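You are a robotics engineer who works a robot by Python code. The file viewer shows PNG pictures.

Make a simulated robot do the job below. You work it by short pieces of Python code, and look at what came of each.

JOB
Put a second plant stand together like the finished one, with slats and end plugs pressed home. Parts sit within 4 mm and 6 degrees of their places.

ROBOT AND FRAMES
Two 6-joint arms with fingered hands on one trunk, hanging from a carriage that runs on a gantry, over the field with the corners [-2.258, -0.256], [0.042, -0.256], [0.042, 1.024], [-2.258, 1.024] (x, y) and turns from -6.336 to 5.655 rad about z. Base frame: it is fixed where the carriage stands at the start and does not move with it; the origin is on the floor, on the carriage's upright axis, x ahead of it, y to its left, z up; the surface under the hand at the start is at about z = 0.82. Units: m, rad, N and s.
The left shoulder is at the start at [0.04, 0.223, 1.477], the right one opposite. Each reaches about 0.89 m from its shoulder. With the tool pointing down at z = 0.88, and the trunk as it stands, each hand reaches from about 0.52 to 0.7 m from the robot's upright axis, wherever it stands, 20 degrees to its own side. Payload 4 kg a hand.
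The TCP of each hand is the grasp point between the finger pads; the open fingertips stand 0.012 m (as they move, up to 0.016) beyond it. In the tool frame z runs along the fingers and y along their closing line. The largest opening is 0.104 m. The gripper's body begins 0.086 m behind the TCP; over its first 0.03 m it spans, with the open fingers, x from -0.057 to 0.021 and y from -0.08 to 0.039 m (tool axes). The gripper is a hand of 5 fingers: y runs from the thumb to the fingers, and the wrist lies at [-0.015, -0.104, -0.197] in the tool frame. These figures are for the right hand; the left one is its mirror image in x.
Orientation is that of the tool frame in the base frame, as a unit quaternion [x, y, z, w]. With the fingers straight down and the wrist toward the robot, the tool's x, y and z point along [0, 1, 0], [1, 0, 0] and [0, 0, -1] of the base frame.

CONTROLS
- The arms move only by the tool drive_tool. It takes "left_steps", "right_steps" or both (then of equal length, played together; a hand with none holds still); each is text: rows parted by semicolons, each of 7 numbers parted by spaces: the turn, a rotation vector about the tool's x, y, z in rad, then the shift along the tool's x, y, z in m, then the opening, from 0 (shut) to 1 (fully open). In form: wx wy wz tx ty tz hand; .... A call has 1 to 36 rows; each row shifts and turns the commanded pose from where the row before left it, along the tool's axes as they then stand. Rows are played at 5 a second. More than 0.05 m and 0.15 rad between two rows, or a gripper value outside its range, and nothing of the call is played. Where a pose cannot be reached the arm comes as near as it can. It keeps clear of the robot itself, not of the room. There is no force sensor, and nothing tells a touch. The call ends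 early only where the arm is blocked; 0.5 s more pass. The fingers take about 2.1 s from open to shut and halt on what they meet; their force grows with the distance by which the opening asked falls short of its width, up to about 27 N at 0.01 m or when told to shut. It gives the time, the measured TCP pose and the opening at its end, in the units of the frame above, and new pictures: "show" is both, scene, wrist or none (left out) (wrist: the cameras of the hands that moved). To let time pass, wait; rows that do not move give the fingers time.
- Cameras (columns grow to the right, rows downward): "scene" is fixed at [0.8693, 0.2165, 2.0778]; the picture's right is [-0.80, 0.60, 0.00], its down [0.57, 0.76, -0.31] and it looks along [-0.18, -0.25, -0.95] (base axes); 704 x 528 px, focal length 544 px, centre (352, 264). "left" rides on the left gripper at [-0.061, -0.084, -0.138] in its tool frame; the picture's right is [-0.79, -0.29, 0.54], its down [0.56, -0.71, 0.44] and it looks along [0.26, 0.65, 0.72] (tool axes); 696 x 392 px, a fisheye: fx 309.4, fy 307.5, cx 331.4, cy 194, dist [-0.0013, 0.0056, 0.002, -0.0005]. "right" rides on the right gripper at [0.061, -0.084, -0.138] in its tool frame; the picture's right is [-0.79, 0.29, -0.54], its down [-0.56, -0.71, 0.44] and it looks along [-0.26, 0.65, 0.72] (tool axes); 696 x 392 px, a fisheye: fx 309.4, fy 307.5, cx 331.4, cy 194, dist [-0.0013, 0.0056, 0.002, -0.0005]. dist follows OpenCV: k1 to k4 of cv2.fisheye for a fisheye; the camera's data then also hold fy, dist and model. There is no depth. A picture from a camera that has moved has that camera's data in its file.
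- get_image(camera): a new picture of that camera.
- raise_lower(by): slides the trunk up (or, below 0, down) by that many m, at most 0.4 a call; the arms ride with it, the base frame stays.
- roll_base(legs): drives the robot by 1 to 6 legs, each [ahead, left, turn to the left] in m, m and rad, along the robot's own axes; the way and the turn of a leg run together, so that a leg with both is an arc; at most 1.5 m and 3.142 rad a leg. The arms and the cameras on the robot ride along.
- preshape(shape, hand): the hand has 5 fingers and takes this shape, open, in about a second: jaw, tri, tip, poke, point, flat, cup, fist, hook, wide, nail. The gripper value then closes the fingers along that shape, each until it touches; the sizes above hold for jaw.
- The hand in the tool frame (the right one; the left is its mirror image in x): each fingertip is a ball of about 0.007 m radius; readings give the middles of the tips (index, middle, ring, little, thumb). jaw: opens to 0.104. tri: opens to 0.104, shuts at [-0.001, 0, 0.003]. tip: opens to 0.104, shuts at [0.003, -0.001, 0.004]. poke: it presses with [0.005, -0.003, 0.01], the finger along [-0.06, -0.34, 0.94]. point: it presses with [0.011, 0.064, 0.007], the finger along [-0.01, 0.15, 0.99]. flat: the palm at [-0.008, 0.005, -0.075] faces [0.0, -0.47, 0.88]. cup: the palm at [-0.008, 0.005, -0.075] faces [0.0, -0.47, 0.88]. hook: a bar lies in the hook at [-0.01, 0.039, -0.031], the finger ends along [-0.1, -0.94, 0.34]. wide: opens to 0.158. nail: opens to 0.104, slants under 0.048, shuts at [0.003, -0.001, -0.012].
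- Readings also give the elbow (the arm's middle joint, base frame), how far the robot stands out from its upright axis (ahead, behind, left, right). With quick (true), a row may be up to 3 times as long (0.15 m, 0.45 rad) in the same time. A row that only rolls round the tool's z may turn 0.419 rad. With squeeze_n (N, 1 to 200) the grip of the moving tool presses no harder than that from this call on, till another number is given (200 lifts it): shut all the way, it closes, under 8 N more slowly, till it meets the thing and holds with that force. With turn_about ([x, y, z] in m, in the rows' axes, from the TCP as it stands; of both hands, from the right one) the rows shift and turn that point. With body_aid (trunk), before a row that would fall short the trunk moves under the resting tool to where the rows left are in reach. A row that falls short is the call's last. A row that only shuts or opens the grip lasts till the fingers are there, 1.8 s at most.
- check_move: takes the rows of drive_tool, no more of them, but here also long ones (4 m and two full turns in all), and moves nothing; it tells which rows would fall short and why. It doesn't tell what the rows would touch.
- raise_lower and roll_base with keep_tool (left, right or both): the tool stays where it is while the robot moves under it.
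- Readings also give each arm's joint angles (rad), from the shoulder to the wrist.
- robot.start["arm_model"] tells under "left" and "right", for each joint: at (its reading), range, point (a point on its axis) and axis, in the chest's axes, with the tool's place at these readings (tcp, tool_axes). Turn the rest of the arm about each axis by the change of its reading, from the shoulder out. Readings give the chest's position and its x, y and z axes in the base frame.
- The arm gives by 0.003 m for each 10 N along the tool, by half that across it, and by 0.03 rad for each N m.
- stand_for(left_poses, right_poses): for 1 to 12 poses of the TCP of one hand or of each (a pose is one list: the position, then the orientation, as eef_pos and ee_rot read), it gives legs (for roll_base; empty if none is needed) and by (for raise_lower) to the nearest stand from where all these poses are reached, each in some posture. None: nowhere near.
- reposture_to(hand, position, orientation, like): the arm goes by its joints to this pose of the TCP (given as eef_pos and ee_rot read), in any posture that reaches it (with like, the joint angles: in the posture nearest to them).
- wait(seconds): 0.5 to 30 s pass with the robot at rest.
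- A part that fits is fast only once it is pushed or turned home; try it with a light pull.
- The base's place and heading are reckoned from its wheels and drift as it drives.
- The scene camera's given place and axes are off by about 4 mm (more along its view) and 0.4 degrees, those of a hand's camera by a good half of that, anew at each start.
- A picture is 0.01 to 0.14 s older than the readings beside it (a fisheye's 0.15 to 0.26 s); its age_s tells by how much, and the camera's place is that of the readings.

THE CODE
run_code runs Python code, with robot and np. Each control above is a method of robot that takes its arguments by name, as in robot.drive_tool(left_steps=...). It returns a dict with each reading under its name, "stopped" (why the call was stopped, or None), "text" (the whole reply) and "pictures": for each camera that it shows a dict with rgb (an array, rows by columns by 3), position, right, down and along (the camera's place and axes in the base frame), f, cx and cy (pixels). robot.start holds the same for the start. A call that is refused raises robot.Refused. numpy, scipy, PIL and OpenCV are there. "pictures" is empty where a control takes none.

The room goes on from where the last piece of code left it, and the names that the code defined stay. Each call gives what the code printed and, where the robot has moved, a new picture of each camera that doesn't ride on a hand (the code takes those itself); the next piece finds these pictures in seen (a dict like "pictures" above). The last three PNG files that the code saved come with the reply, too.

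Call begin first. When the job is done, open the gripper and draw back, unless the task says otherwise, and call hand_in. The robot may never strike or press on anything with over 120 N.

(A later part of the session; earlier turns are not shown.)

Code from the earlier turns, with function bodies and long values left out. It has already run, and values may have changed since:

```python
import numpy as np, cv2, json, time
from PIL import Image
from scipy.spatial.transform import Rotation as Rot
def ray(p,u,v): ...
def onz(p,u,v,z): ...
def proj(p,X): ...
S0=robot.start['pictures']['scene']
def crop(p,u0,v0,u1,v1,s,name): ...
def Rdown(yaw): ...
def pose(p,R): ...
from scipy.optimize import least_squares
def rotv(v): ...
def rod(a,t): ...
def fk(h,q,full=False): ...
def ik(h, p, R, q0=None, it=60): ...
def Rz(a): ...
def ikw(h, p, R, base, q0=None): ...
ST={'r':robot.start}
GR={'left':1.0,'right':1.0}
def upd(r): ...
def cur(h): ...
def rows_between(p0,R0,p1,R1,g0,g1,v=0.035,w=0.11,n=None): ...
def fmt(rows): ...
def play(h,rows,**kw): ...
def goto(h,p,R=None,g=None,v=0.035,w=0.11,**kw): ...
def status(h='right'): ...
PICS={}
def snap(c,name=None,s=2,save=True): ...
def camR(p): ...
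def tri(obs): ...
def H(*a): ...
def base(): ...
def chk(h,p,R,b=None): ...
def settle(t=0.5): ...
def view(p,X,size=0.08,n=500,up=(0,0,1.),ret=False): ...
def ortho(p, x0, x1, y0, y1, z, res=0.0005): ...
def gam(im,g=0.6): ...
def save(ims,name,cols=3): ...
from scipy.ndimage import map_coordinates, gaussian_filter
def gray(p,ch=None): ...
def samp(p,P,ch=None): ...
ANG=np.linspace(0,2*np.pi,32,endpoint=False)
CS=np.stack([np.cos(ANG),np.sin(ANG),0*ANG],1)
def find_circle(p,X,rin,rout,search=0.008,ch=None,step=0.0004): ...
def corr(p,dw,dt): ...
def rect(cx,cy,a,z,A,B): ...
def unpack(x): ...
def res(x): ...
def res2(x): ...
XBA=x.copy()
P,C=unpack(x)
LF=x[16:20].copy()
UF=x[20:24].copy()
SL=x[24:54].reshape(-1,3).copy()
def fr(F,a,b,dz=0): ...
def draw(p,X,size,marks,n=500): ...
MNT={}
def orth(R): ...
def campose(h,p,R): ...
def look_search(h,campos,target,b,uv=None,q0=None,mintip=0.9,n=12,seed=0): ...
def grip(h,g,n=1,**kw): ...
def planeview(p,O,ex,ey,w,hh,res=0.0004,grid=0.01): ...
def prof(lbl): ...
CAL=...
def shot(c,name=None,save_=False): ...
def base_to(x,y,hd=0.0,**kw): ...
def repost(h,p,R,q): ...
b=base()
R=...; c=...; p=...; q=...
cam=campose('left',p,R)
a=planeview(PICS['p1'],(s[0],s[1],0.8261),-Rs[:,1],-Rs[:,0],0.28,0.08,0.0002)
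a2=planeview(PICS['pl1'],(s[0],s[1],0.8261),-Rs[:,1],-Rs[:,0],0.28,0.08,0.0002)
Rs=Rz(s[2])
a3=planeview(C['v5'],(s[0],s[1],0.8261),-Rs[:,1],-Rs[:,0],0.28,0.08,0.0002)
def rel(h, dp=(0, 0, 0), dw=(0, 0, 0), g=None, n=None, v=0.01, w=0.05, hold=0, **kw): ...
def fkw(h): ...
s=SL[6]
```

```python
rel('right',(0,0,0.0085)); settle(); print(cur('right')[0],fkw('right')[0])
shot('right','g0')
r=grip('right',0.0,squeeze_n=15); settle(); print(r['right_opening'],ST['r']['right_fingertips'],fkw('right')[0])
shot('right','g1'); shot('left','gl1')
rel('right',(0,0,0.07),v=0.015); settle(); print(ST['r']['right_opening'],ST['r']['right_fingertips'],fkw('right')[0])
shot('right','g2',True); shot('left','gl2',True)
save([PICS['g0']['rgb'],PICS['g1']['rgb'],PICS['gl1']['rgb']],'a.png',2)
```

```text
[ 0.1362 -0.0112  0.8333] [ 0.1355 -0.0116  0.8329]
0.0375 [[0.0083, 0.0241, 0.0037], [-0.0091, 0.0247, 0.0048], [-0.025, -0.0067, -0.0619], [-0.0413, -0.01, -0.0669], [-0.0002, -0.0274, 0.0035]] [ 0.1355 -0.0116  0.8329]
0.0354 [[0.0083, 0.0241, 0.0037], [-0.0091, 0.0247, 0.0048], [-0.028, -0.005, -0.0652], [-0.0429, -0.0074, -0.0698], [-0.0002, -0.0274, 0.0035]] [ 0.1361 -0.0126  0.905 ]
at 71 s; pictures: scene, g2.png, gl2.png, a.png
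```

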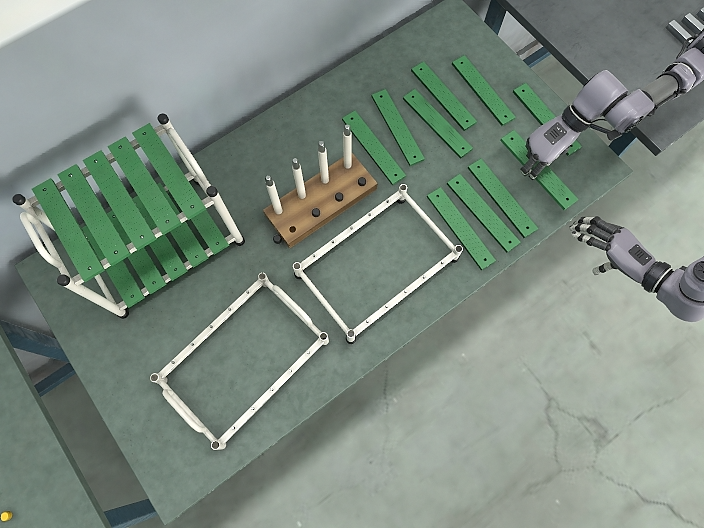

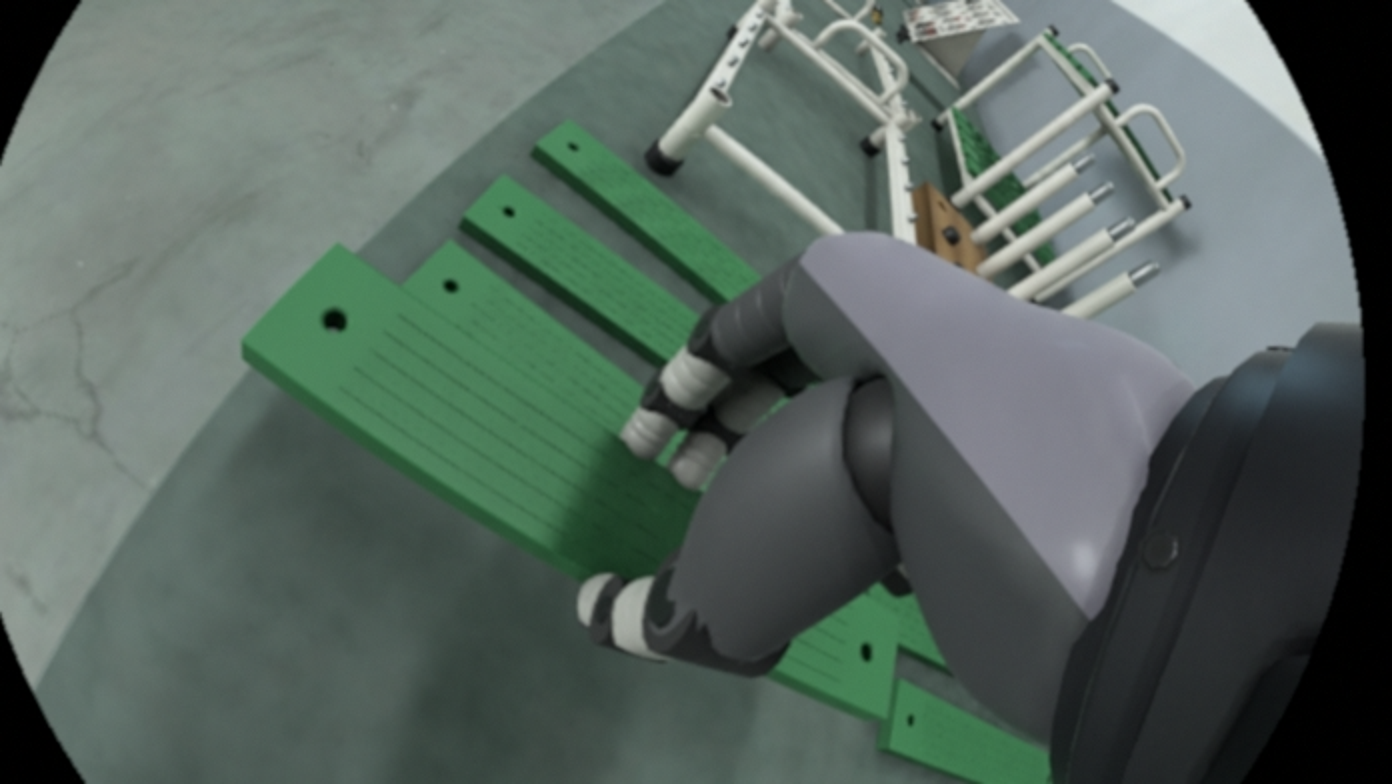

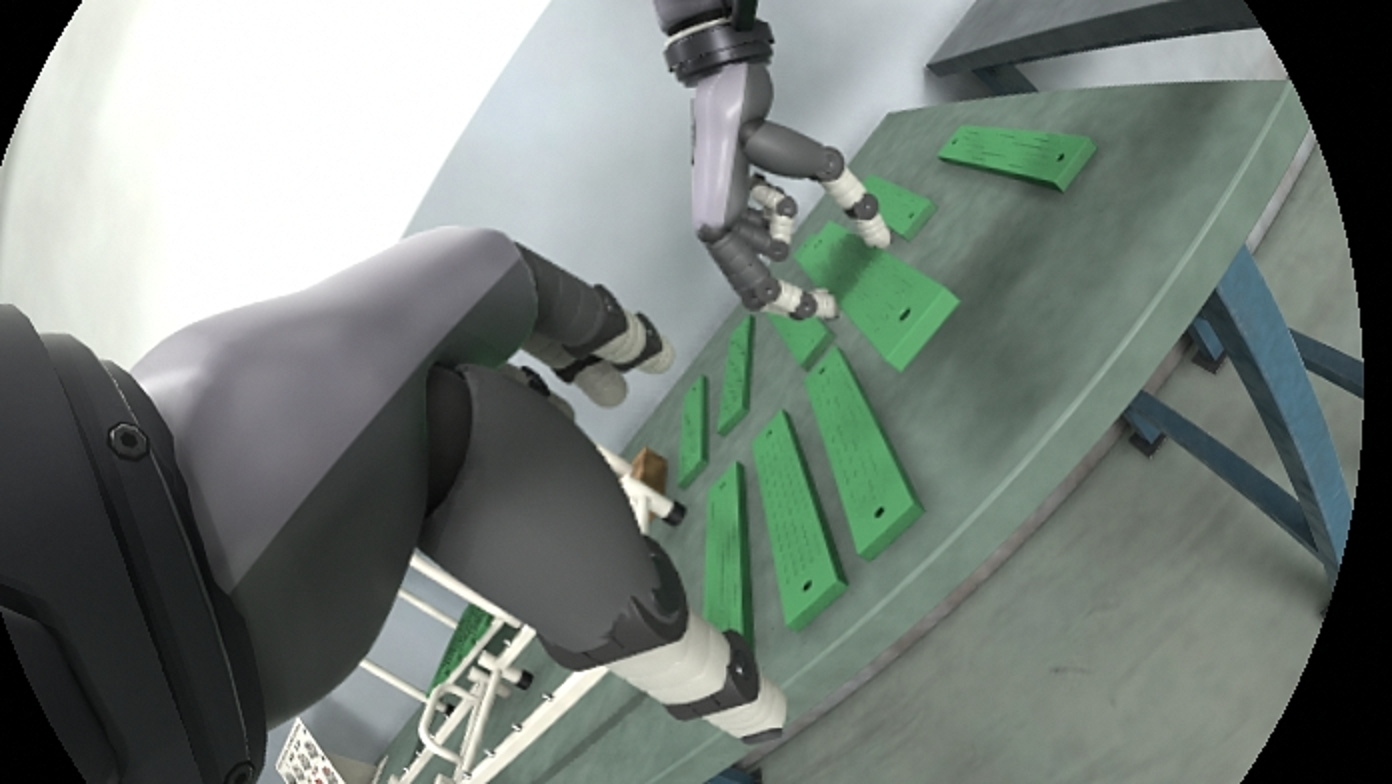

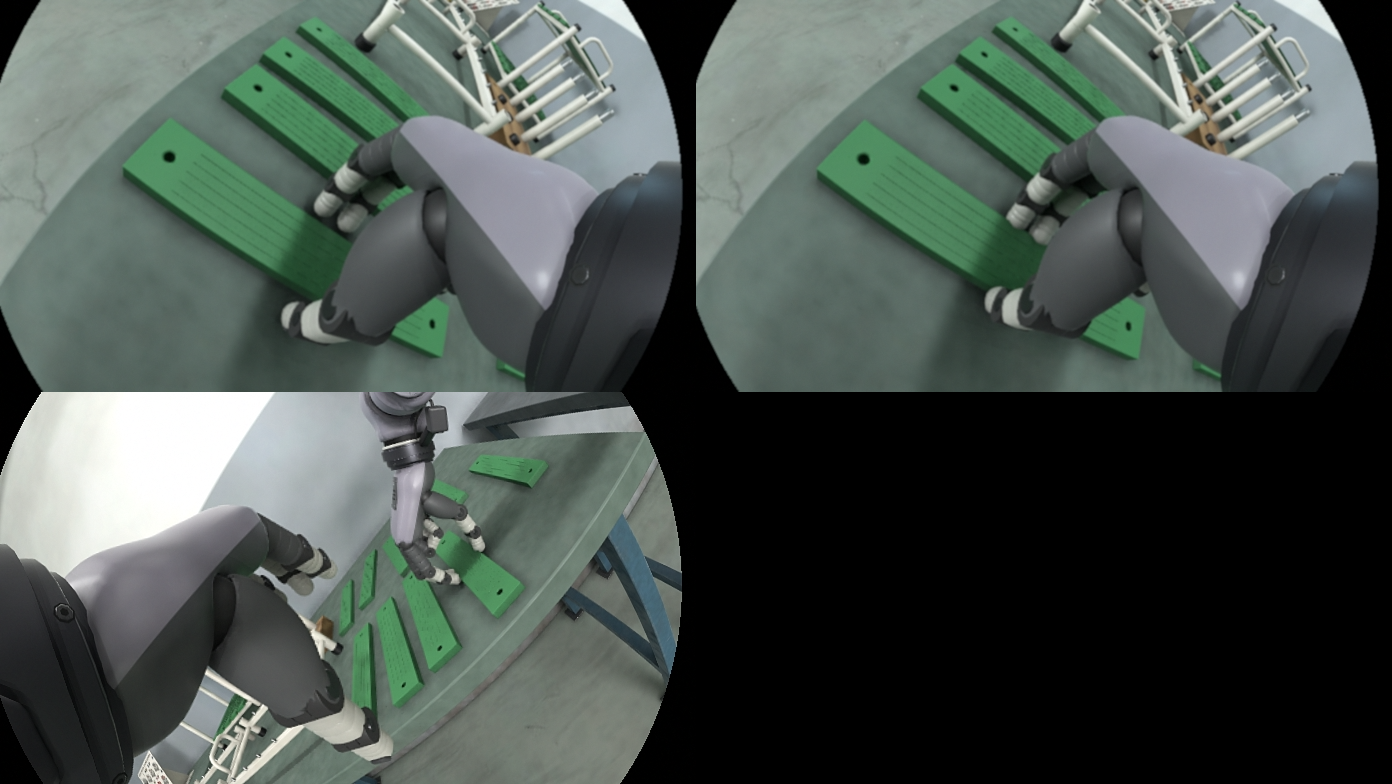

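```python
_cur_read=cur
def cur(h): return fkw(h)
def camfk(h):
    p,R=cur(h); return corr(campose(h,p,R),*CAL[h])
def shot(c,name=None,save_=False):
    q=snap(c)
    if c=='scene': q=corr(q,*CAL[c])
    else:
        q['given']={k:q[k] for k in ('position','right','down','along')}; q.update(camfk(c)); q['tcp'],q['R']=cur(c)
    q['cam']=c
    if name:
        PICS[name]=q
        if save_:
            im=Image.fromarray(q['rgb']); im.resize((im.width*2,im.height*2),Image.BICUBIC).save(name+'.png')
    return q
TCAM=corr(campose('right',np.zeros(3),np.eye(3)),*CAL['right'])
def toolpic(q):
    t=dict(TCAM); t['rgb']=q['rgb']; return t
def hole_center(p,X,R=np.eye(3),search=0.008,r=0.0035):
    # dark disc on green in the plane through X with axes R; edge based refinement
    c=np.array(X,float); cs=CS@R.T
    g=np.arange(-search,search+1e-9,0.0005); G=np.stack(list(np.meshgrid(g,g,indexing='ij'))+[np.zeros((len(g),len(g)))],-1)@R.T
    Cc=c+G; d=samp(p,Cc[...,None,:]+0.0055*cs,1)-samp(p,Cc[...,None,:]+0.002*cs,1); s=d.mean(-1)-0.3*d.std(-1)
    c=Cc[np.unravel_index(s.argmax(),s.shape)]
    rr=np.arange(0.001,0.0065,0.0001)
    for it in range(3):
        prof=samp(p,c+rr[:,None,None]*cs[None],1)
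        out=prof[-8:].mean(0); ins=np.minimum.accumulate(prof,0)[int(len(rr)*0.4)]
        rad=[]
        for k in range(len(ANG)):
            th=0.5*(out[k]+ins[k]); idx=np.nonzero(prof[:,k]<th)[0]
            i=min(idx[-1],len(rr)-2) if len(idx) else 0
            rad.append(rr[i]+0.0001*np.clip((th-prof[i,k])/(prof[i+1,k]-prof[i,k]+1e-9),0,1))
        rad=np.array(rad); A=np.c_[np.ones(len(ANG)),CS[:,:2]]; w=np.ones(len(ANG))
        for j in range(3):
            sol=np.linalg.lstsq(A*w[:,None],rad*w,rcond=None)[0]; w=1/np.sqrt(1+((rad-A@sol)/0.0002)**2)
        c=c+R@np.array([sol[1],sol[2],0])
    return c,sol[0],s.max()
def inhand(q,z=0.003,guess=None):
    t=toolpic(q); g=guess if guess is not None else [(0.1,-0.001,z),(-0.1,-0.001,z)]
    a,ra,sa=hole_center(t,g[0]); b,rb,sb=hole_center(t,g[1])
    o=t['position']; k=0.2/np.linalg.norm(a-b)
    return o+(a-o)*k,o+(b-o)*k,(ra,rb,sa,sb,proj(t,a),proj(t,b))
for n in ('g0','g1','g2'): print(n,*inhand(PICS[n]))
base_to(0.04,0.21); settle(); status()
X=fr(LF,-0.112,0); goto('right',(X[0],X[1],0.93),Rdown(LF[2])); settle(); status()
shot('right','h1',True); shot('left','hl1',True); print(*inhand(PICS['h1']))
```

```text
g0 [0.1004 0.0011 0.0059] [-0.0996 -0.0002  0.0059] (np.float64(0.003243439891229176), np.float64(0.00301871124342379), np.float64(119.07618956335249), np.float64(89.52182456459548), array([169.3548, 156.9643]), array([432.3296, 324.116 ]))
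g1 [ 0.1002 -0.0008  0.0055] [-0.0998 -0.0019  0.0055] (np.float64(0.0032625875479729114), np.float64(0.003052398645840922), np.float64(114.48428011844219), np.float64(82.29746581301278), array([167.586 , 159.1944]), array([432.547 , 326.2778]))
g2 [ 0.0999 -0.0016  0.0051] [-0.1001 -0.0017  0.0051] (np.float64(0.0031793427352600472), np.float64(0.003062046243845416), np.float64(107.74173450351101), np.float64(84.9976443689487), array([167.3604, 160.0848]), array([433.2681, 326.1394]))
t 74.5 right [ 0.5832 -0.0648  0.9037] z [-0.0019 -0.0046 -1.    ] y [ 1.     -0.0007 -0.0019] open 0.0354 q [0.19, 0.026, 0.0, 1.597, 0.016, -1.143, 0.009] base [0.0314, 0.2095, 0.009] chest [0.034, 0.2128, 1.396]
goto off by [-0.0018  0.0011 -0.0028] 0.0057854184671801544
t 76.6 right [ 0.4688 -0.0687  0.9272] z [-0.0049 -0.0023 -1.    ] y [ 0.9996  0.0303 -0.005 ] open 0.0349 q [-0.129, 0.07, 0.0, 2.035, 0.065, -1.264, 0.01] base [0.0314, 0.2095, 0.009] chest [0.034, 0.2128, 1.396]
[ 0.1    -0.0011  0.0055] [-0.1    -0.002   0.0055] (np.float64(0.0032278242117105282), np.float64(0.00298163495841876), np.float64(110.5847438073291), np.float64(84.6242476242735), array([167.6555, 159.7215]), array([432.7136, 326.5109]))
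at 77 s; pictures: scene, h1.png, hl1.png
```

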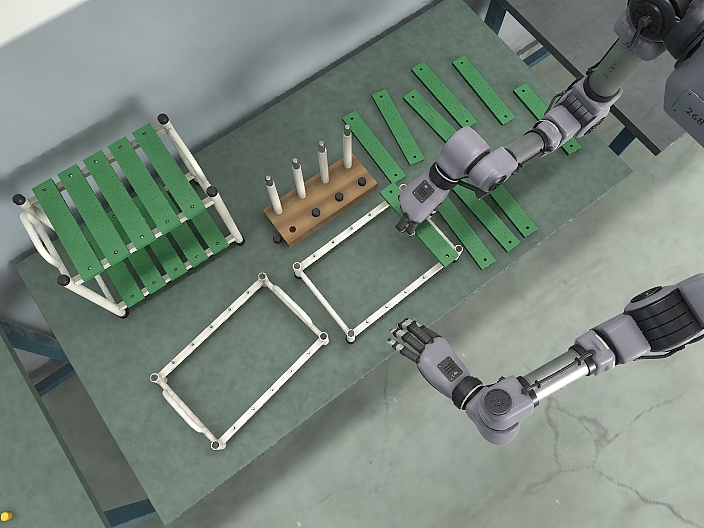

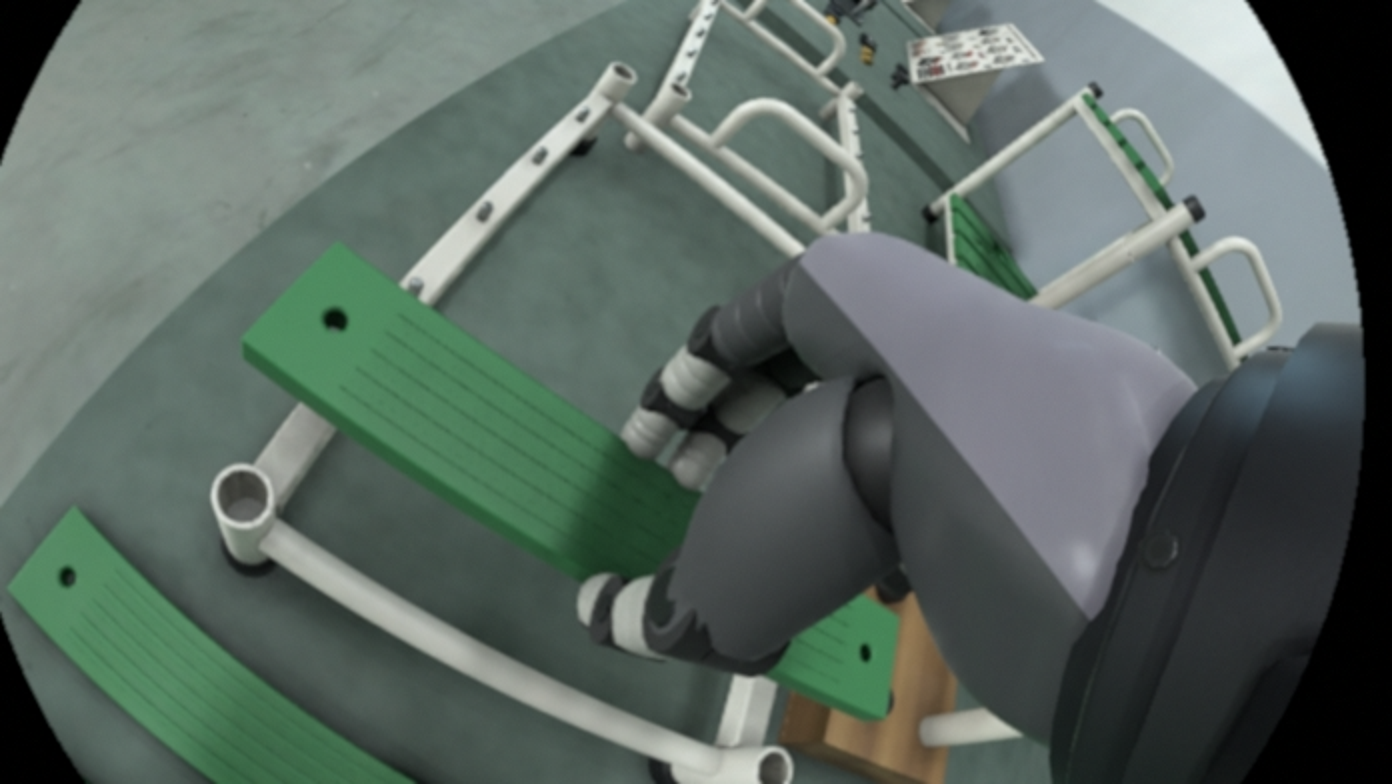

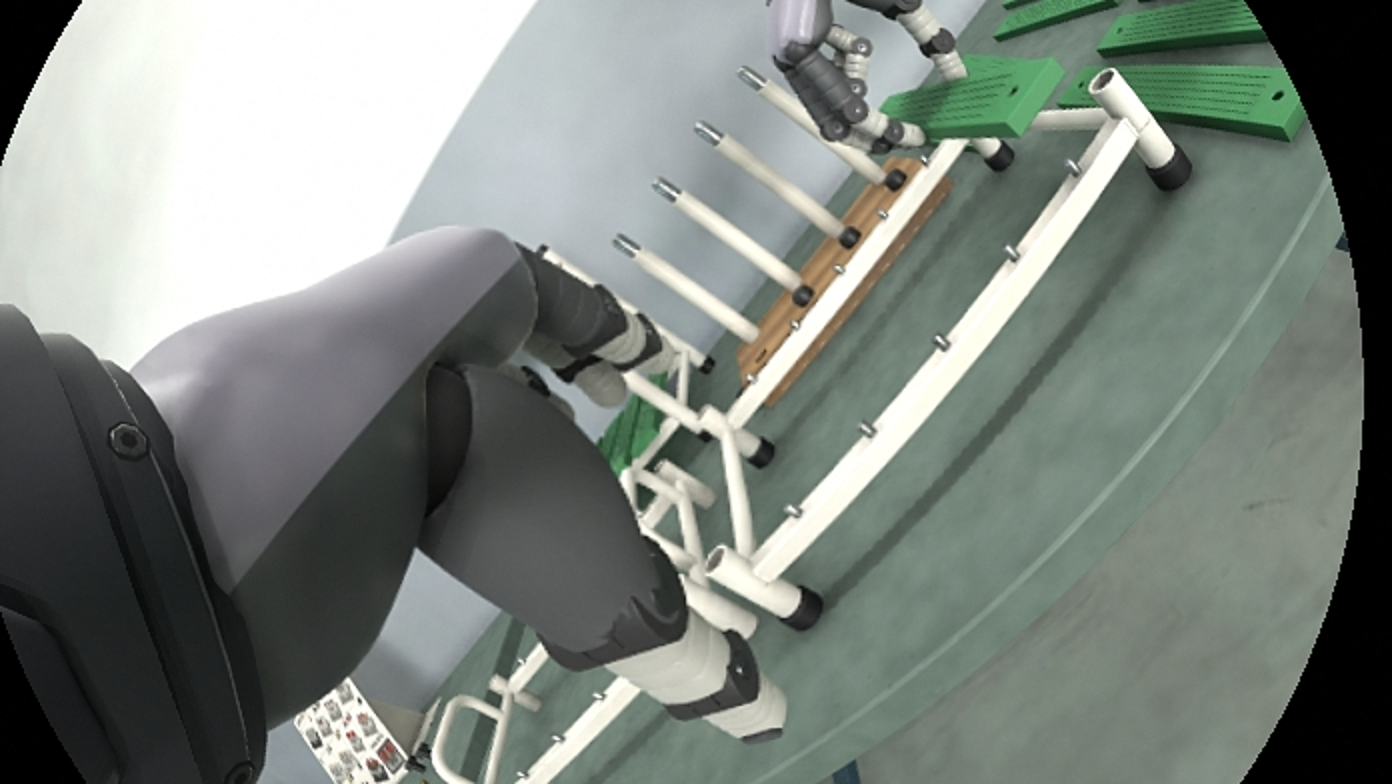

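```python
CAL['right']=(CAL['right'][0],CAL['right'][1]+MNT['right'][1].T@np.array([0,0,-0.003]))
CAL['scene']=(CAL['scene'][0],CAL['scene'][1]+orth(camR(S0)).T@np.array([0,0,0.003]))
TCAM=corr(campose('right',np.zeros(3),np.eye(3)),*CAL['right'])
for n in C: C[n]['position']=C[n]['position']+[0,0,0.003]
LF[3]+=0.003; UF[3]+=0.003; LF0=LF.copy(); UF0=UF.copy()
sc=shot('scene','sc1')
for a,b in ((-.16,.1),(.16,.1),(.16,-.1)):
    print(find_circle(sc,fr(LF,a,b),0.0055,0.0085,0.005)[0]-find_circle(C['s0'],fr(LF,a,b),0.0055,0.0085,0.005)[0])
q=shot('right','h1'); ql=shot('left','hl1')
Rf=Rz(LF[2])
T=[planeview(C['v3'],fr(LF,0,0.1,-0.0165),Rf[:,0],-Rf[:,1],0.36,0.05,0.00025,0.005),
   planeview(C['v4'],fr(LF,0,0.1,-0.0165),Rf[:,0],-Rf[:,1],0.36,0.05,0.00025,0.005),
   planeview(q,fr(LF,0,0.1,-0.0165),Rf[:,0],-Rf[:,1],0.36,0.05,0.00025,0.005),
   planeview(ql,fr(LF,0,0.1,-0.03),-Rf[:,0],[0,0,-1],0.36,0.1,0.00025,0.005)]
Image.fromarray(np.vstack([t[:,:1440] for t in T])).save('a.png')
```

```text
[-0.0001 -0.      0.    ]
[-0.     -0.0001  0.    ]
[-0. -0.  0.]
at 77 s; pictures: a.png
```

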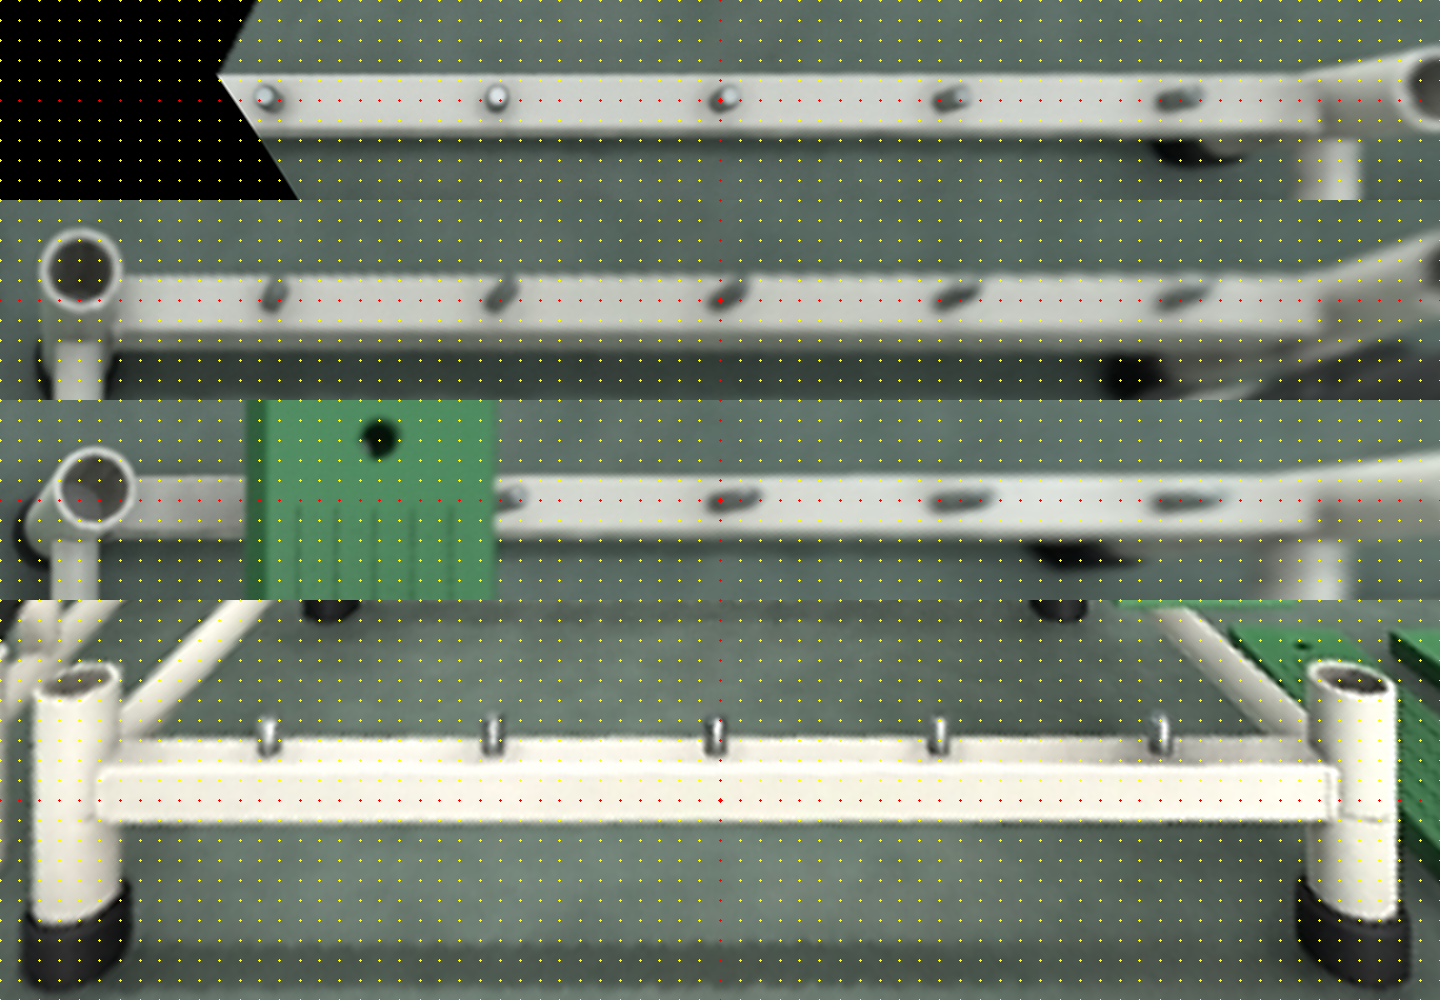

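```python
HPOLY=np.array([(615,440),(635,400),(695,310),(795,242),(828,225),(892,225),(1022,290),(1112,318),(1200,370),(1300,315),(1392,315),(1392,784),(1035,784),(1040,748),(955,695),(900,610),(868,595),(798,648),(772,684),(738,686),(596,660),(568,605),(586,564),(655,565),(684,498),(664,488),(660,468),(630,468)])
HOPEN=np.array([(640,360),(660,335),(700,300),(795,242),(828,225),(892,225),(1022,290),(1112,318),(1200,370),(1300,315),(1392,315),(1392,784),(1035,784),(1040,748),(955,695),(900,580),(790,645),(760,688),(700,695),(575,755),(530,745),(528,700),(575,635),(628,605),(635,560),(672,530),(700,470),(735,420),(690,415),(685,385),(645,385)])
def mkmask(polys):
    m=np.zeros((784,1392),np.uint8)
    for P_ in polys: cv2.fillPoly(m,[P_.astype(np.int32)],1)
    yy,xx=np.mgrid[:784,:1392]; m[np.hypot(xx-663,yy-388)>685]=1
    return m[::2,::2]>0
MASK={'tri':mkmask([HPOLY]),'open':mkmask([HOPEN]),'both':mkmask([HPOLY,HOPEN])}
FM=dict(zr=-0.018,hw=0.007,rm=0.00775,rp=0.00275,hp=0.008,pitch=0.056)
def frame_samples(o,fm=FM,skip=(),mouths=True):
    # o: camera position in frame coords. returns pts, tangents, direction toward brighter side, kind
    Pp=[];Tt=[];Nn=[];Kk=[]; zr=fm['zr']; hw=fm['hw']
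    def add(p,t,n,k): Pp.append(p);Tt.append(t);Nn.append(n);Kk.append(k)
    if mouths:
      for a in (-.16,.16):
        for b in (-.1,.1):
            for c in CS[::2]: add(np.array([a,b,0])+fm['rm']*c,np.array([-c[1],c[0],0]),c,0)
    for b in (-.1,.1):
        for s in (-1,1):
            yb=b+s*hw; vis=(o[1]-yb)*s
            ang=np.arctan2(vis,o[2]-zr)
            if ang<0.03: z=zr
            elif ang>0.3: z=zr-0.014
            else: continue
            for a in np.arange(-0.14,0.1401,0.005):
                if any(abs(a-k*fm['pitch'])<0.025 for k in skip): continue
                add(np.array([a,yb,z]),np.array([1.,0,0]),np.array([0,-s,0.]) if z==zr else np.array([0,0,1.]),1)
        for k in range(-2,3):
            if k in skip: continue
            c=np.array([k*fm['pitch'],b,zr]); d=o-c; d[2]=0; d/=np.linalg.norm(d); e=np.array([-d[1],d[0],0])
            for th in np.linspace(-np.pi/2,np.pi/2,7):
                n=np.cos(th)*d+np.sin(th)*e; add(c+fm['rp']*n,np.array([-n[1],n[0],0]),n,2)
            for s in (-1,1):
                for z in (0.0015,0.003): add(c+fm['rp']*s*e+[0,0,z],np.array([0,0,1.]),s*e,2)
    return np.array(Pp),np.array(Tt),np.array(Nn),np.array(Kk)
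def boxhit(o,Pw,box,m=0.002):
    c,R,hs=box; a=(o-c)@R; d=(Pw-o)@R; hs=np.array(hs)+m
    with np.errstate(divide='ignore',invalid='ignore'):
        t1=(-hs-a)/d; t2=(hs-a)/d
    tn=np.minimum(t1,t2).max(1); tf=np.maximum(t1,t2).min(1)
    return (tn<tf)&(tn<0.995)&(tf>0)
def measure(p,Pw,Tw,Nw,k,ch=None,mask=None,boxes=(),minstr=6,img=None):
    uv=proj(p,Pw); t=proj(p,Pw+1e-4*Tw)-uv; t/=np.linalg.norm(t,axis=1)[:,None]+1e-12
    n=np.c_[-t[:,1],t[:,0]]; n*=np.sign(((proj(p,Pw+1e-4*Nw)-uv)*n).sum(1))[:,None]
    Hh,W=p['rgb'].shape[:2]; ok=(uv[:,0]>4)&(uv[:,0]<W-4)&(uv[:,1]>4)&(uv[:,1]<Hh-4)
    iu=np.clip(uv.astype(int),0,[W-1,Hh-1])
    if mask is not None: ok&=~mask[iu[:,1],iu[:,0]]
    for bx in boxes: ok&=~boxhit(p['position'],Pw,bx)
    s=np.arange(-k-1,k+1.01,0.25); Q=uv[:,None]+s[None,:,None]*n[:,None]-0.5
    G=gray(p,ch) if img is None else img
    pr=sum(map_coordinates(G,[Q[...,1]+j*t[:,None,1],Q[...,0]+j*t[:,None,0]],order=1,mode='nearest') for j in (-0.7,0,0.7))/3
    g=(pr[:,8:]-pr[:,:-8])/2; sg=s[4:-4]; i=g.argmax(1); st=g.max(1)
    ok&=(st>minstr)&(i>0)&(i<len(sg)-1)
    w=np.clip(g-0.75*st[:,None],0,None)*(np.abs(sg[None]-sg[i][:,None])<1.6); off=(w*sg).sum(1)/(w.sum(1)+1e-9)
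    return uv+off[:,None]*n,n,ok,st
def Fpose(x): return np.array([x[0],x[1],x[3]]),rotv(np.array([x[4],x[5],0]))@Rz(x[2])
def fit_frame(p,F0,sig=(0.01,0.01,0.02,0.002,0.003,0.003),mask=None,boxes=(),skip=(),ks=(6,4,2.5,2),fm=FM,maxd=0.42,mouths=True,dbg=None):
    F0=np.r_[F0,0,0][:6]; x=F0.copy()
    for k in ks:
        c,R=Fpose(x); Pp,Tt,Nn,Kk=frame_samples((p['position']-c)@R,fm,skip,mouths); Pw=Pp@R.T+c
        m,n,ok,st=measure(p,Pw,Tt@R.T,Nn@R.T,k,mask=mask,boxes=boxes); ok&=np.linalg.norm(Pw-p['position'],axis=1)<maxd
        w=np.where(Kk==1,1/0.6,1/0.4)[ok]
        def f(x):
            c,R=Fpose(x); r=((proj(p,Pp[ok]@R.T+c)-m[ok])*n[ok]).sum(1)*w
            sc=max(1.0,k/2); return np.r_[np.sign(r)*sc*np.sqrt(np.log1p((r/sc)**2)),(x-F0)/np.array(sig)]
        s=least_squares(f,x,x_scale=0.001); x=s.x
    c,R=Fpose(x); r=((proj(p,Pp@R.T+c)-m)*n).sum(1)
    info=dict(n=[int((ok&(Kk==j)).sum()) for j in range(3)],med=[round(float(np.median(r[ok&(Kk==j)])),2) if (ok&(Kk==j)).any() else None for j in range(3)],mad=round(float(np.median(np.abs(r[ok]))),2),sd=np.sqrt(np.diag(np.linalg.inv(s.jac.T@s.jac))))
    if dbg:
        im=cv2.resize(p['rgb'],None,fx=2,fy=2,interpolation=cv2.INTER_CUBIC)
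        for u,o_,rr in zip(proj(p,Pp@R.T+c),ok,r):
            if o_: cv2.circle(im,(int(u[0]*2),int(u[1]*2)),1,(255,0,0) if abs(rr)<0.6 else (0,0,255),-1)
        Image.fromarray(im).save(dbg)
    return x,info
for n in ('v1','v2','v3','v4','v5','v6','v7'):
    x,info=fit_frame(C[n],LF0,mask=MASK['open'],dbg='a.png' if n=='v4' else None); print(n,x-np.r_[LF0,0,0],info)
def slatbox(a,b,tcp,R):
    A=tcp+R@a; B=tcp+R@b; ex=(A-B)/np.linalg.norm(A-B); ez=-R[:,2]; ez=ez-ex*(ez@ex); ez/=np.linalg.norm(ez)
    return ((A+B)/2-ez*0.0045,np.stack([ex,np.cross(ez,ex),ez],1),(0.116,0.021,0.0045))
q=PICS['h1']; a,b,_=inhand(q)
x,info=fit_frame(q,LF0,mask=MASK['tri'],boxes=[slatbox(a,b,q['tcp'],q['R'])],dbg='b.png'); print(x-np.r_[LF0,0,0],info,a,b)
```

```text
v1 [ 0.0003 -0.0002  0.0005  0.0005  0.0027 -0.0015] {'n': [16, 116, 77], 'med': [0.59, -0.08, 0.01], 'mad': 0.13, 'sd': array([0.0001, 0.0001, 0.0006, 0.0002, 0.0019, 0.0019])}
v2 [ 0.0002 -0.0006  0.0015  0.0006  0.0014  0.001 ] {'n': [29, 61, 49], 'med': [0.79, -0.09, -0.1], 'mad': 0.14, 'sd': array([0.0001, 0.0001, 0.0008, 0.0003, 0.0021, 0.0023])}
v3 [ 0.0001 -0.0005 -0.0003  0.0008 -0.0001 -0.0016] {'n': [16, 68, 66], 'med': [0.86, -0.0, -0.04], 'mad': 0.11, 'sd': array([0.0001, 0.0001, 0.0005, 0.0001, 0.0015, 0.0018])}
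v4 [-0.0002 -0.0006 -0.0017  0.0012  0.0017 -0.0023] {'n': [29, 128, 66], 'med': [0.68, -0.25, 0.15], 'mad': 0.24, 'sd': array([0.0001, 0.0001, 0.0008, 0.0002, 0.0022, 0.0017])}
v5 [ 0.0001 -0.0002 -0.0037  0.0007 -0.0006 -0.0015] {'n': [21, 62, 22], 'med': [0.58, -0.04, 0.14], 'mad': 0.14, 'sd': array([0.0002, 0.0001, 0.0012, 0.0003, 0.0023, 0.0022])}
v6 [-0.0002 -0.0003  0.0025  0.0005 -0.0009 -0.0009] {'n': [32, 82, 44], 'med': [0.74, -0.09, -0.27], 'mad': 0.21, 'sd': array([0.0001, 0.0002, 0.001 , 0.0003, 0.0028, 0.0025])}
v7 [ 0.0004 -0.0001 -0.0019  0.0009 -0.0004  0.0042] {'n': [25, 72, 33], 'med': [0.65, -0.23, 0.05], 'mad': 0.23, 'sd': array([0.0002, 0.0002, 0.0013, 0.0005, 0.0028, 0.0025])}
[ 0.     -0.0008 -0.0004  0.0007  0.0014 -0.0007] {'n': [40, 51, 33], 'med': [0.4, -0.02, 0.16], 'mad': 0.21, 'sd': array([0.0001, 0.0001, 0.0006, 0.0002, 0.0022, 0.0014])} [ 0.1    -0.0011  0.0025] [-0.1    -0.002   0.0025]
at 77 s; pictures: a.png, b.png
```

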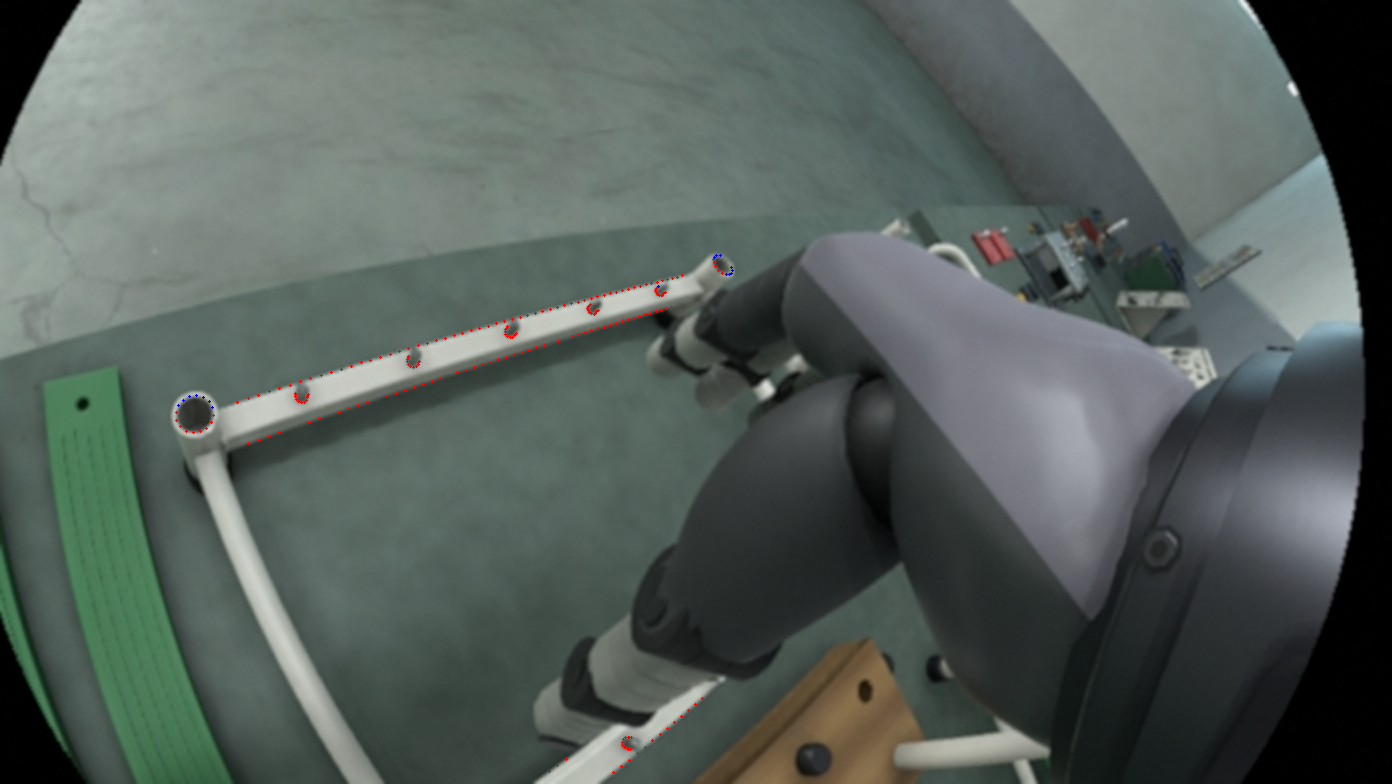

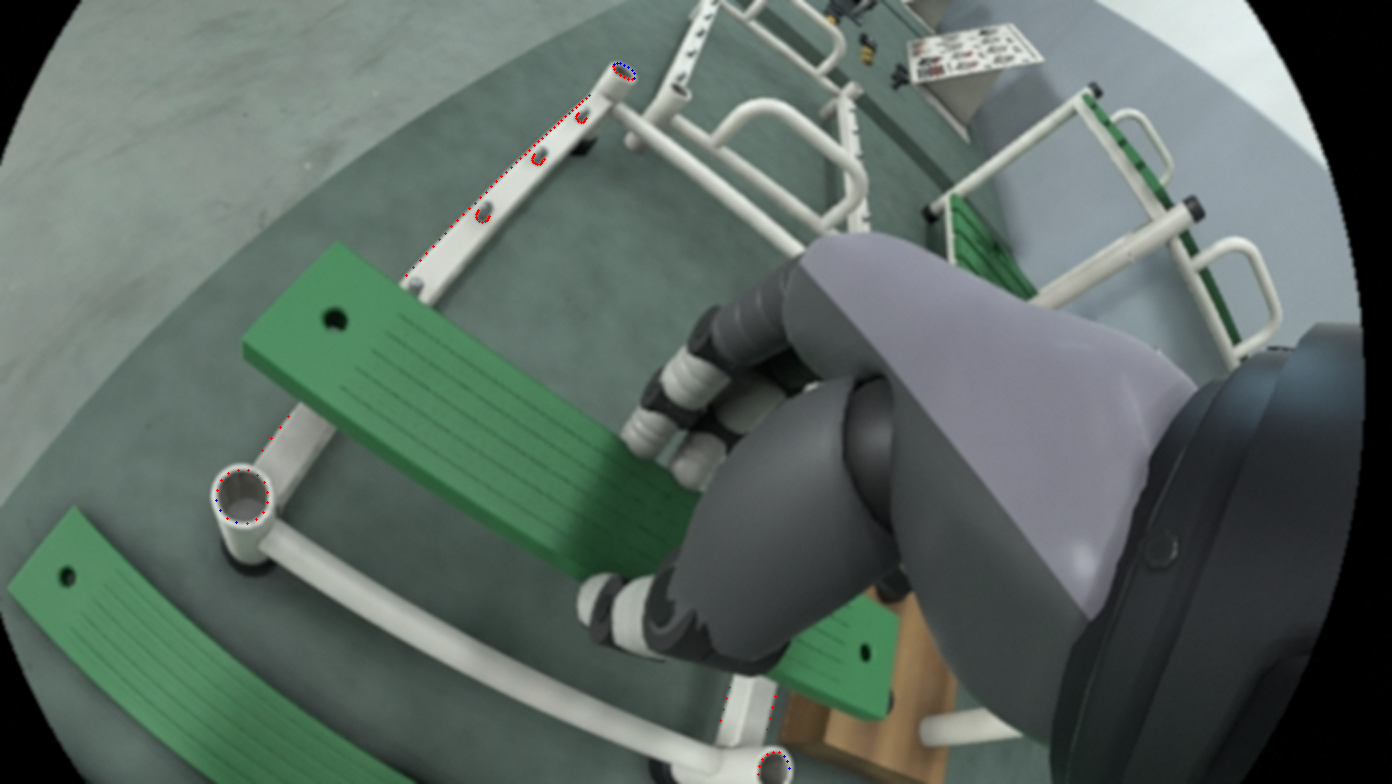

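```python
FM['rm']=0.0072
FR={'F':LF0.copy()}
def slat_err(k,sig=(0.004,0.004,0.01,0.002,0.003,0.003),skip=(),ks=(4,2.5,2),dbg=None,name='cur',extra=()):
    q=shot('right',name); a,b,inf=inhand(q,z=0.0025)
    bx=slatbox(a,b,q['tcp'],q['R'])
    F=FR['F']; boxes=[bx]+[(fr(F,j*0.056,0,-0.018+0.0045),Rz(F[2]),(0.021,0.116,0.0045)) for j in skip]+list(extra)
    x,info=fit_frame(q,F,sig=sig,mask=MASK['tri'],boxes=boxes,skip=skip,ks=ks,dbg=dbg)
    c,R=Fpose(x); A=q['tcp']+q['R']@a; B=q['tcp']+q['R']@b
    ea=(A-c)@R-[k*0.056,0.1,-0.018+0.009]; eb=(B-c)@R-[k*0.056,-0.1,-0.018+0.009]
    return ea,eb,x,info,(a,b,inf),q
def servo_slat(k,hz,skip=(),n=4,tol=0.0003,**kw):
    for i in range(n):
        ea,eb,x,info,ih,q=slat_err(k,skip=skip,**kw); FR['F']=x[:4].copy()
        print(' ea',np.round(ea*1000,2),'eb',np.round(eb*1000,2),'n',info['n'],'mad',info['mad'],'hand',np.round(ih[0]*1000,1),np.round(ih[1]*1000,1))
        if max(np.abs(ea[:2]).max(),np.abs(eb[:2]).max())<tol and abs((ea[2]+eb[2])/2-hz)<0.001: return True
        if i==n-1: return False
        e=(ea+eb)/2-[0,0,hz]; dyaw=(ea[0]-eb[0])/0.2; droll=-(ea[2]-eb[2])/0.2
        rel('right',-Rz(x[2])@e,Rz(x[2])@np.array([droll*0.7,0,dyaw])); settle()
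servo_slat(-2,0.02,n=2)
servo_slat(-2,0.011,n=5,dbg='a.png')
ql=shot('left','cl'); F=FR['F']
save([view(ql,fr(F,-0.112,0.1,-0.01),0.08,600),view(PICS['cur'],fr(F,-0.112,0.1,-0.01),0.08,600)],'b.png')
```

```text
ea [-2.97  1.94 43.98] eb [-4.16  1.94 45.04] n [42, 51, 33] mad 0.17 hand [100.   -1.1   2.5] [-100.    -1.9    2.5]
 ea [-1.14  0.11 21.  ] eb [-0.74  0.11 20.94] n [39, 52, 44] mad 0.15 hand [100.   -1.1   2.5] [-100.    -1.9    2.5]
 ea [-1.18  0.11 21.03] eb [-0.81  0.1  20.95] n [39, 52, 44] mad 0.15 hand [100.   -1.1   2.5] [-100.    -1.9    2.5]
 ea [ 2.91 -0.07 11.1 ] eb [ 0.42 -0.06 11.02] n [37, 50, 44] mad 0.17 hand [100.2   0.3   2.4] [-99.8  -3.4   2.4]
 ea [-0.69 -0.6  11.81] eb [-1.18 -0.61 11.53] n [38, 50, 44] mad 0.16 hand [100.2   0.2   2.4] [-99.8  -3.4   2.4]
 ea [ 0.9  -0.19 10.55] eb [ 0.24 -0.19 10.53] n [38, 50, 44] mad 0.17 hand [100.2   0.2   2.4] [-99.8  -3.4   2.4]
 ea [-1.15  0.54 11.64] eb [ 0.62  0.54 11.45] n [38, 50, 44] mad 0.13 hand [100.3   0.1   2.6] [-99.7  -2.9   2.6]
at 82 s; pictures: scene, a.png, b.png
```

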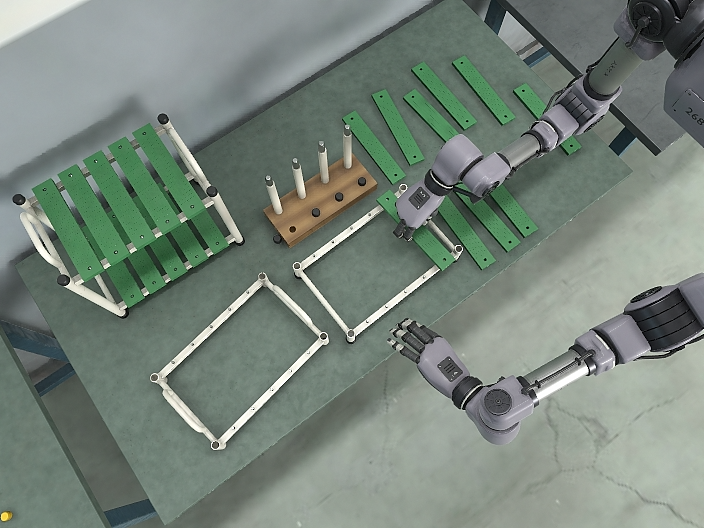

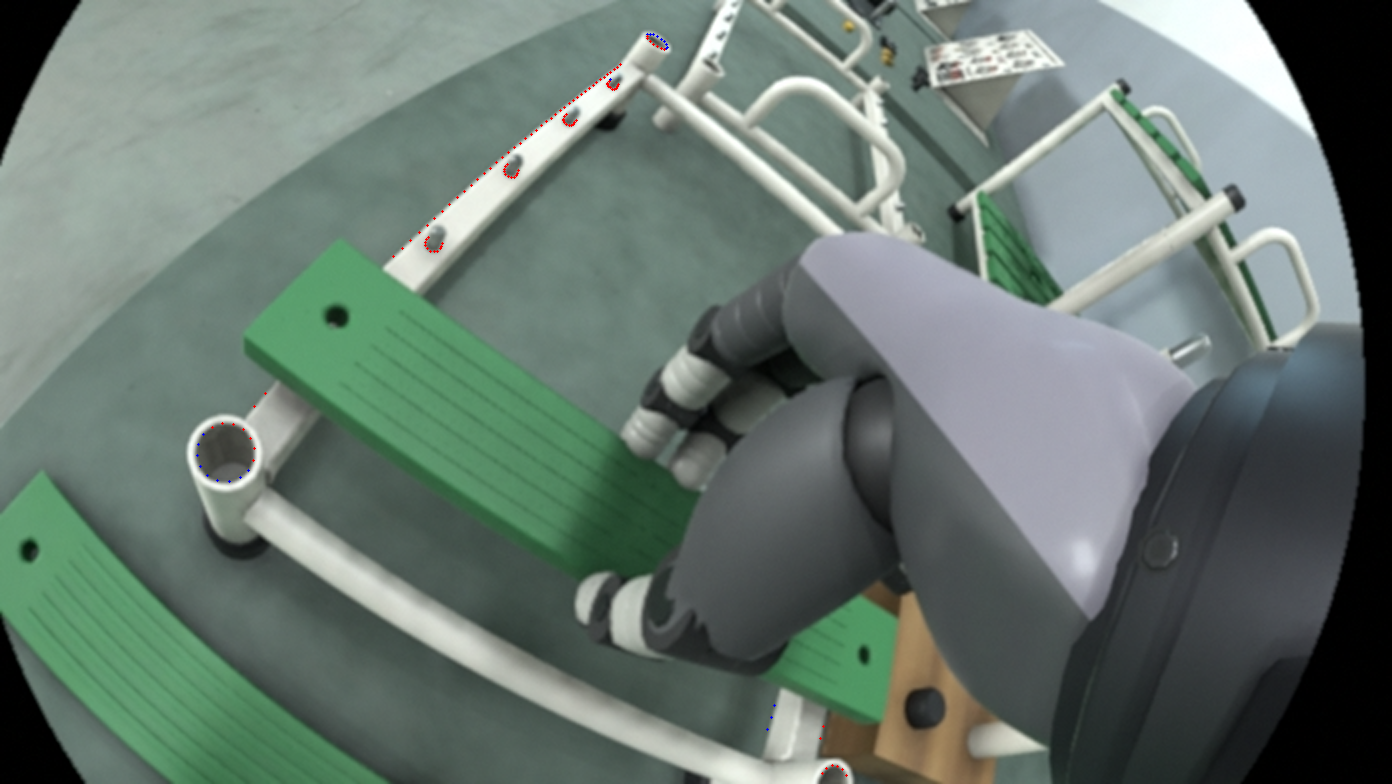

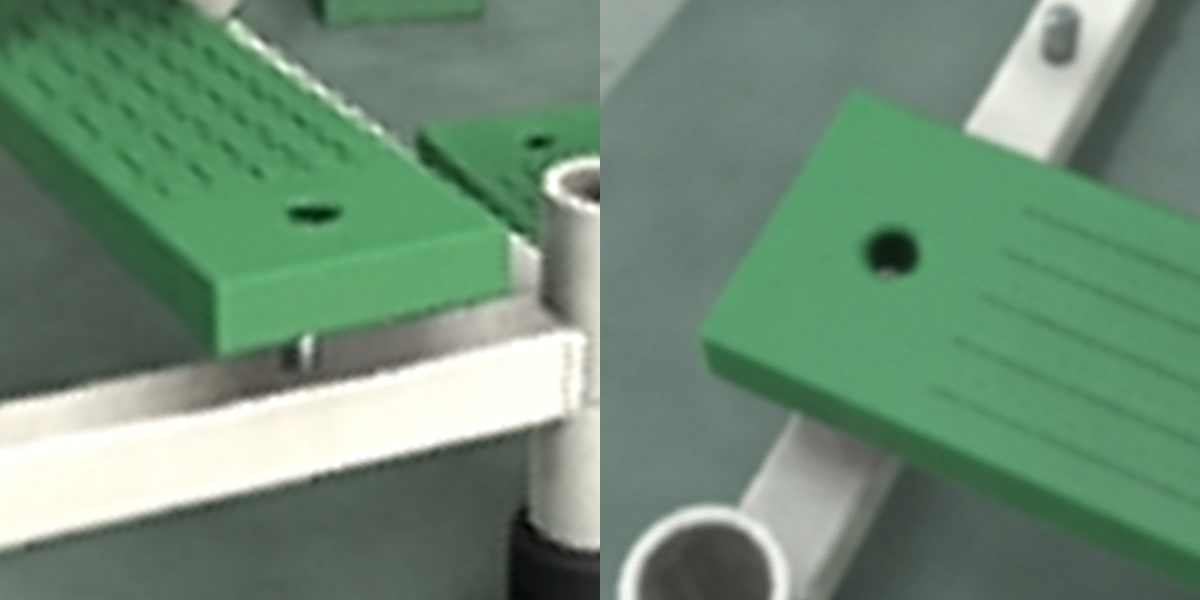

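```python
def servo_slat(k,hz,skip=(),n=6,tol=0.0005,gain=0.6,ztol=0.001,**kw):
    for i in range(n):
        ea,eb,x,info,ih,q=slat_err(k,skip=skip,**kw); FR['F']=x[:4].copy()
        print(' ea',np.round(ea*1000,2),'eb',np.round(eb*1000,2),'n',info['n'],'mad',info['mad'],'hand',np.round(ih[0]*1000,1),np.round(ih[1]*1000,1))
        ez=(ea[2]+eb[2])/2-hz
        if max(np.linalg.norm(ea[:2]),np.linalg.norm(eb[:2]))<tol and abs(ez)<ztol: return True
        if i==n-1: return False
        e=(ea+eb)/2-[0,0,hz]; dyaw=(ea[0]-eb[0])/0.2; droll=-(ea[2]-eb[2])/0.2
        g=np.where(np.abs(e)>0.002,0.95,gain)
        rel('right',-Rz(x[2])@(e*g),Rz(x[2])@np.array([droll*0.5,0,dyaw*(gain if abs(dyaw)<0.015 else 0.9)])); settle()
def peek(k,skip=(),**kw):
    ea,eb,x,info,ih,q=slat_err(k,skip=skip,**kw)
    print(' peek ea',np.round(ea*1000,2),'eb',np.round(eb*1000,2),'n',info['n'],'hand',np.round(ih[0]*1000,1),np.round(ih[1]*1000,1),'tcp',cur('right')[0],'open',ST['r']['right_opening'])
    return ea,eb,ih
ok=servo_slat(-2,0.0105,n=8,tol=0.0005); print(ok)
if ok:
    for i in range(3):
        rel('right',(0,0,-0.002)); settle(); peek(-2)
ql=shot('left','cl'); F=FR['F']
save([view(ql,fr(F,-0.112,0.1,-0.01),0.08,600),view(PICS['cur'],fr(F,-0.112,0.1,-0.01),0.04,600),view(PICS['cur'],fr(F,-0.112,-0.1,-0.01),0.08,600)],'b.png')
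```

```text
ea [-1.15  0.51 11.62] eb [ 0.64  0.52 11.41] n [38, 50, 44] mad 0.13 hand [100.3   0.1   2.7] [-99.7  -2.9   2.7]
 ea [-0.59  0.84 10.86] eb [ 0.54  0.83 10.52] n [38, 50, 44] mad 0.14 hand [100.6  -0.1   3.2] [-99.4  -2.    3.2]
 ea [-0.6   0.83 10.86] eb [ 0.58  0.82 10.53] n [38, 50, 44] mad 0.15 hand [100.6  -0.1   3.2] [-99.4  -2.    3.2]
 ea [ 0.78 -0.22  9.7 ] eb [-1.9  -0.2  10.52] n [39, 50, 44] mad 0.16 hand [100.8   1.1   3.2] [-99.1  -3.4   3.2]
 ea [1.62 0.08 9.28] eb [ 0.27  0.08 10.06] n [38, 50, 44] mad 0.15 hand [100.9   1.4   3.4] [-99.   -3.5   3.4]
 ea [0.58 0.63 9.21] eb [-0.63  0.63  9.65] n [38, 50, 44] mad 0.15 hand [100.9   1.4   3.4] [-99.1  -3.5   3.4]
 ea [-0.25 -1.04 10.52] eb [ 0.12 -1.05 11.28] n [38, 50, 44] mad 0.14 hand [100.9   1.4   3.3] [-99.   -3.5   3.3]
 ea [-0.25 -0.38 11.05] eb [ 0.48 -0.38 10.22] n [38, 50, 44] mad 0.17 hand [100.8   1.2   3.2] [-99.1  -3.4   3.2]
False
at 90 s; pictures: scene, b.png
```

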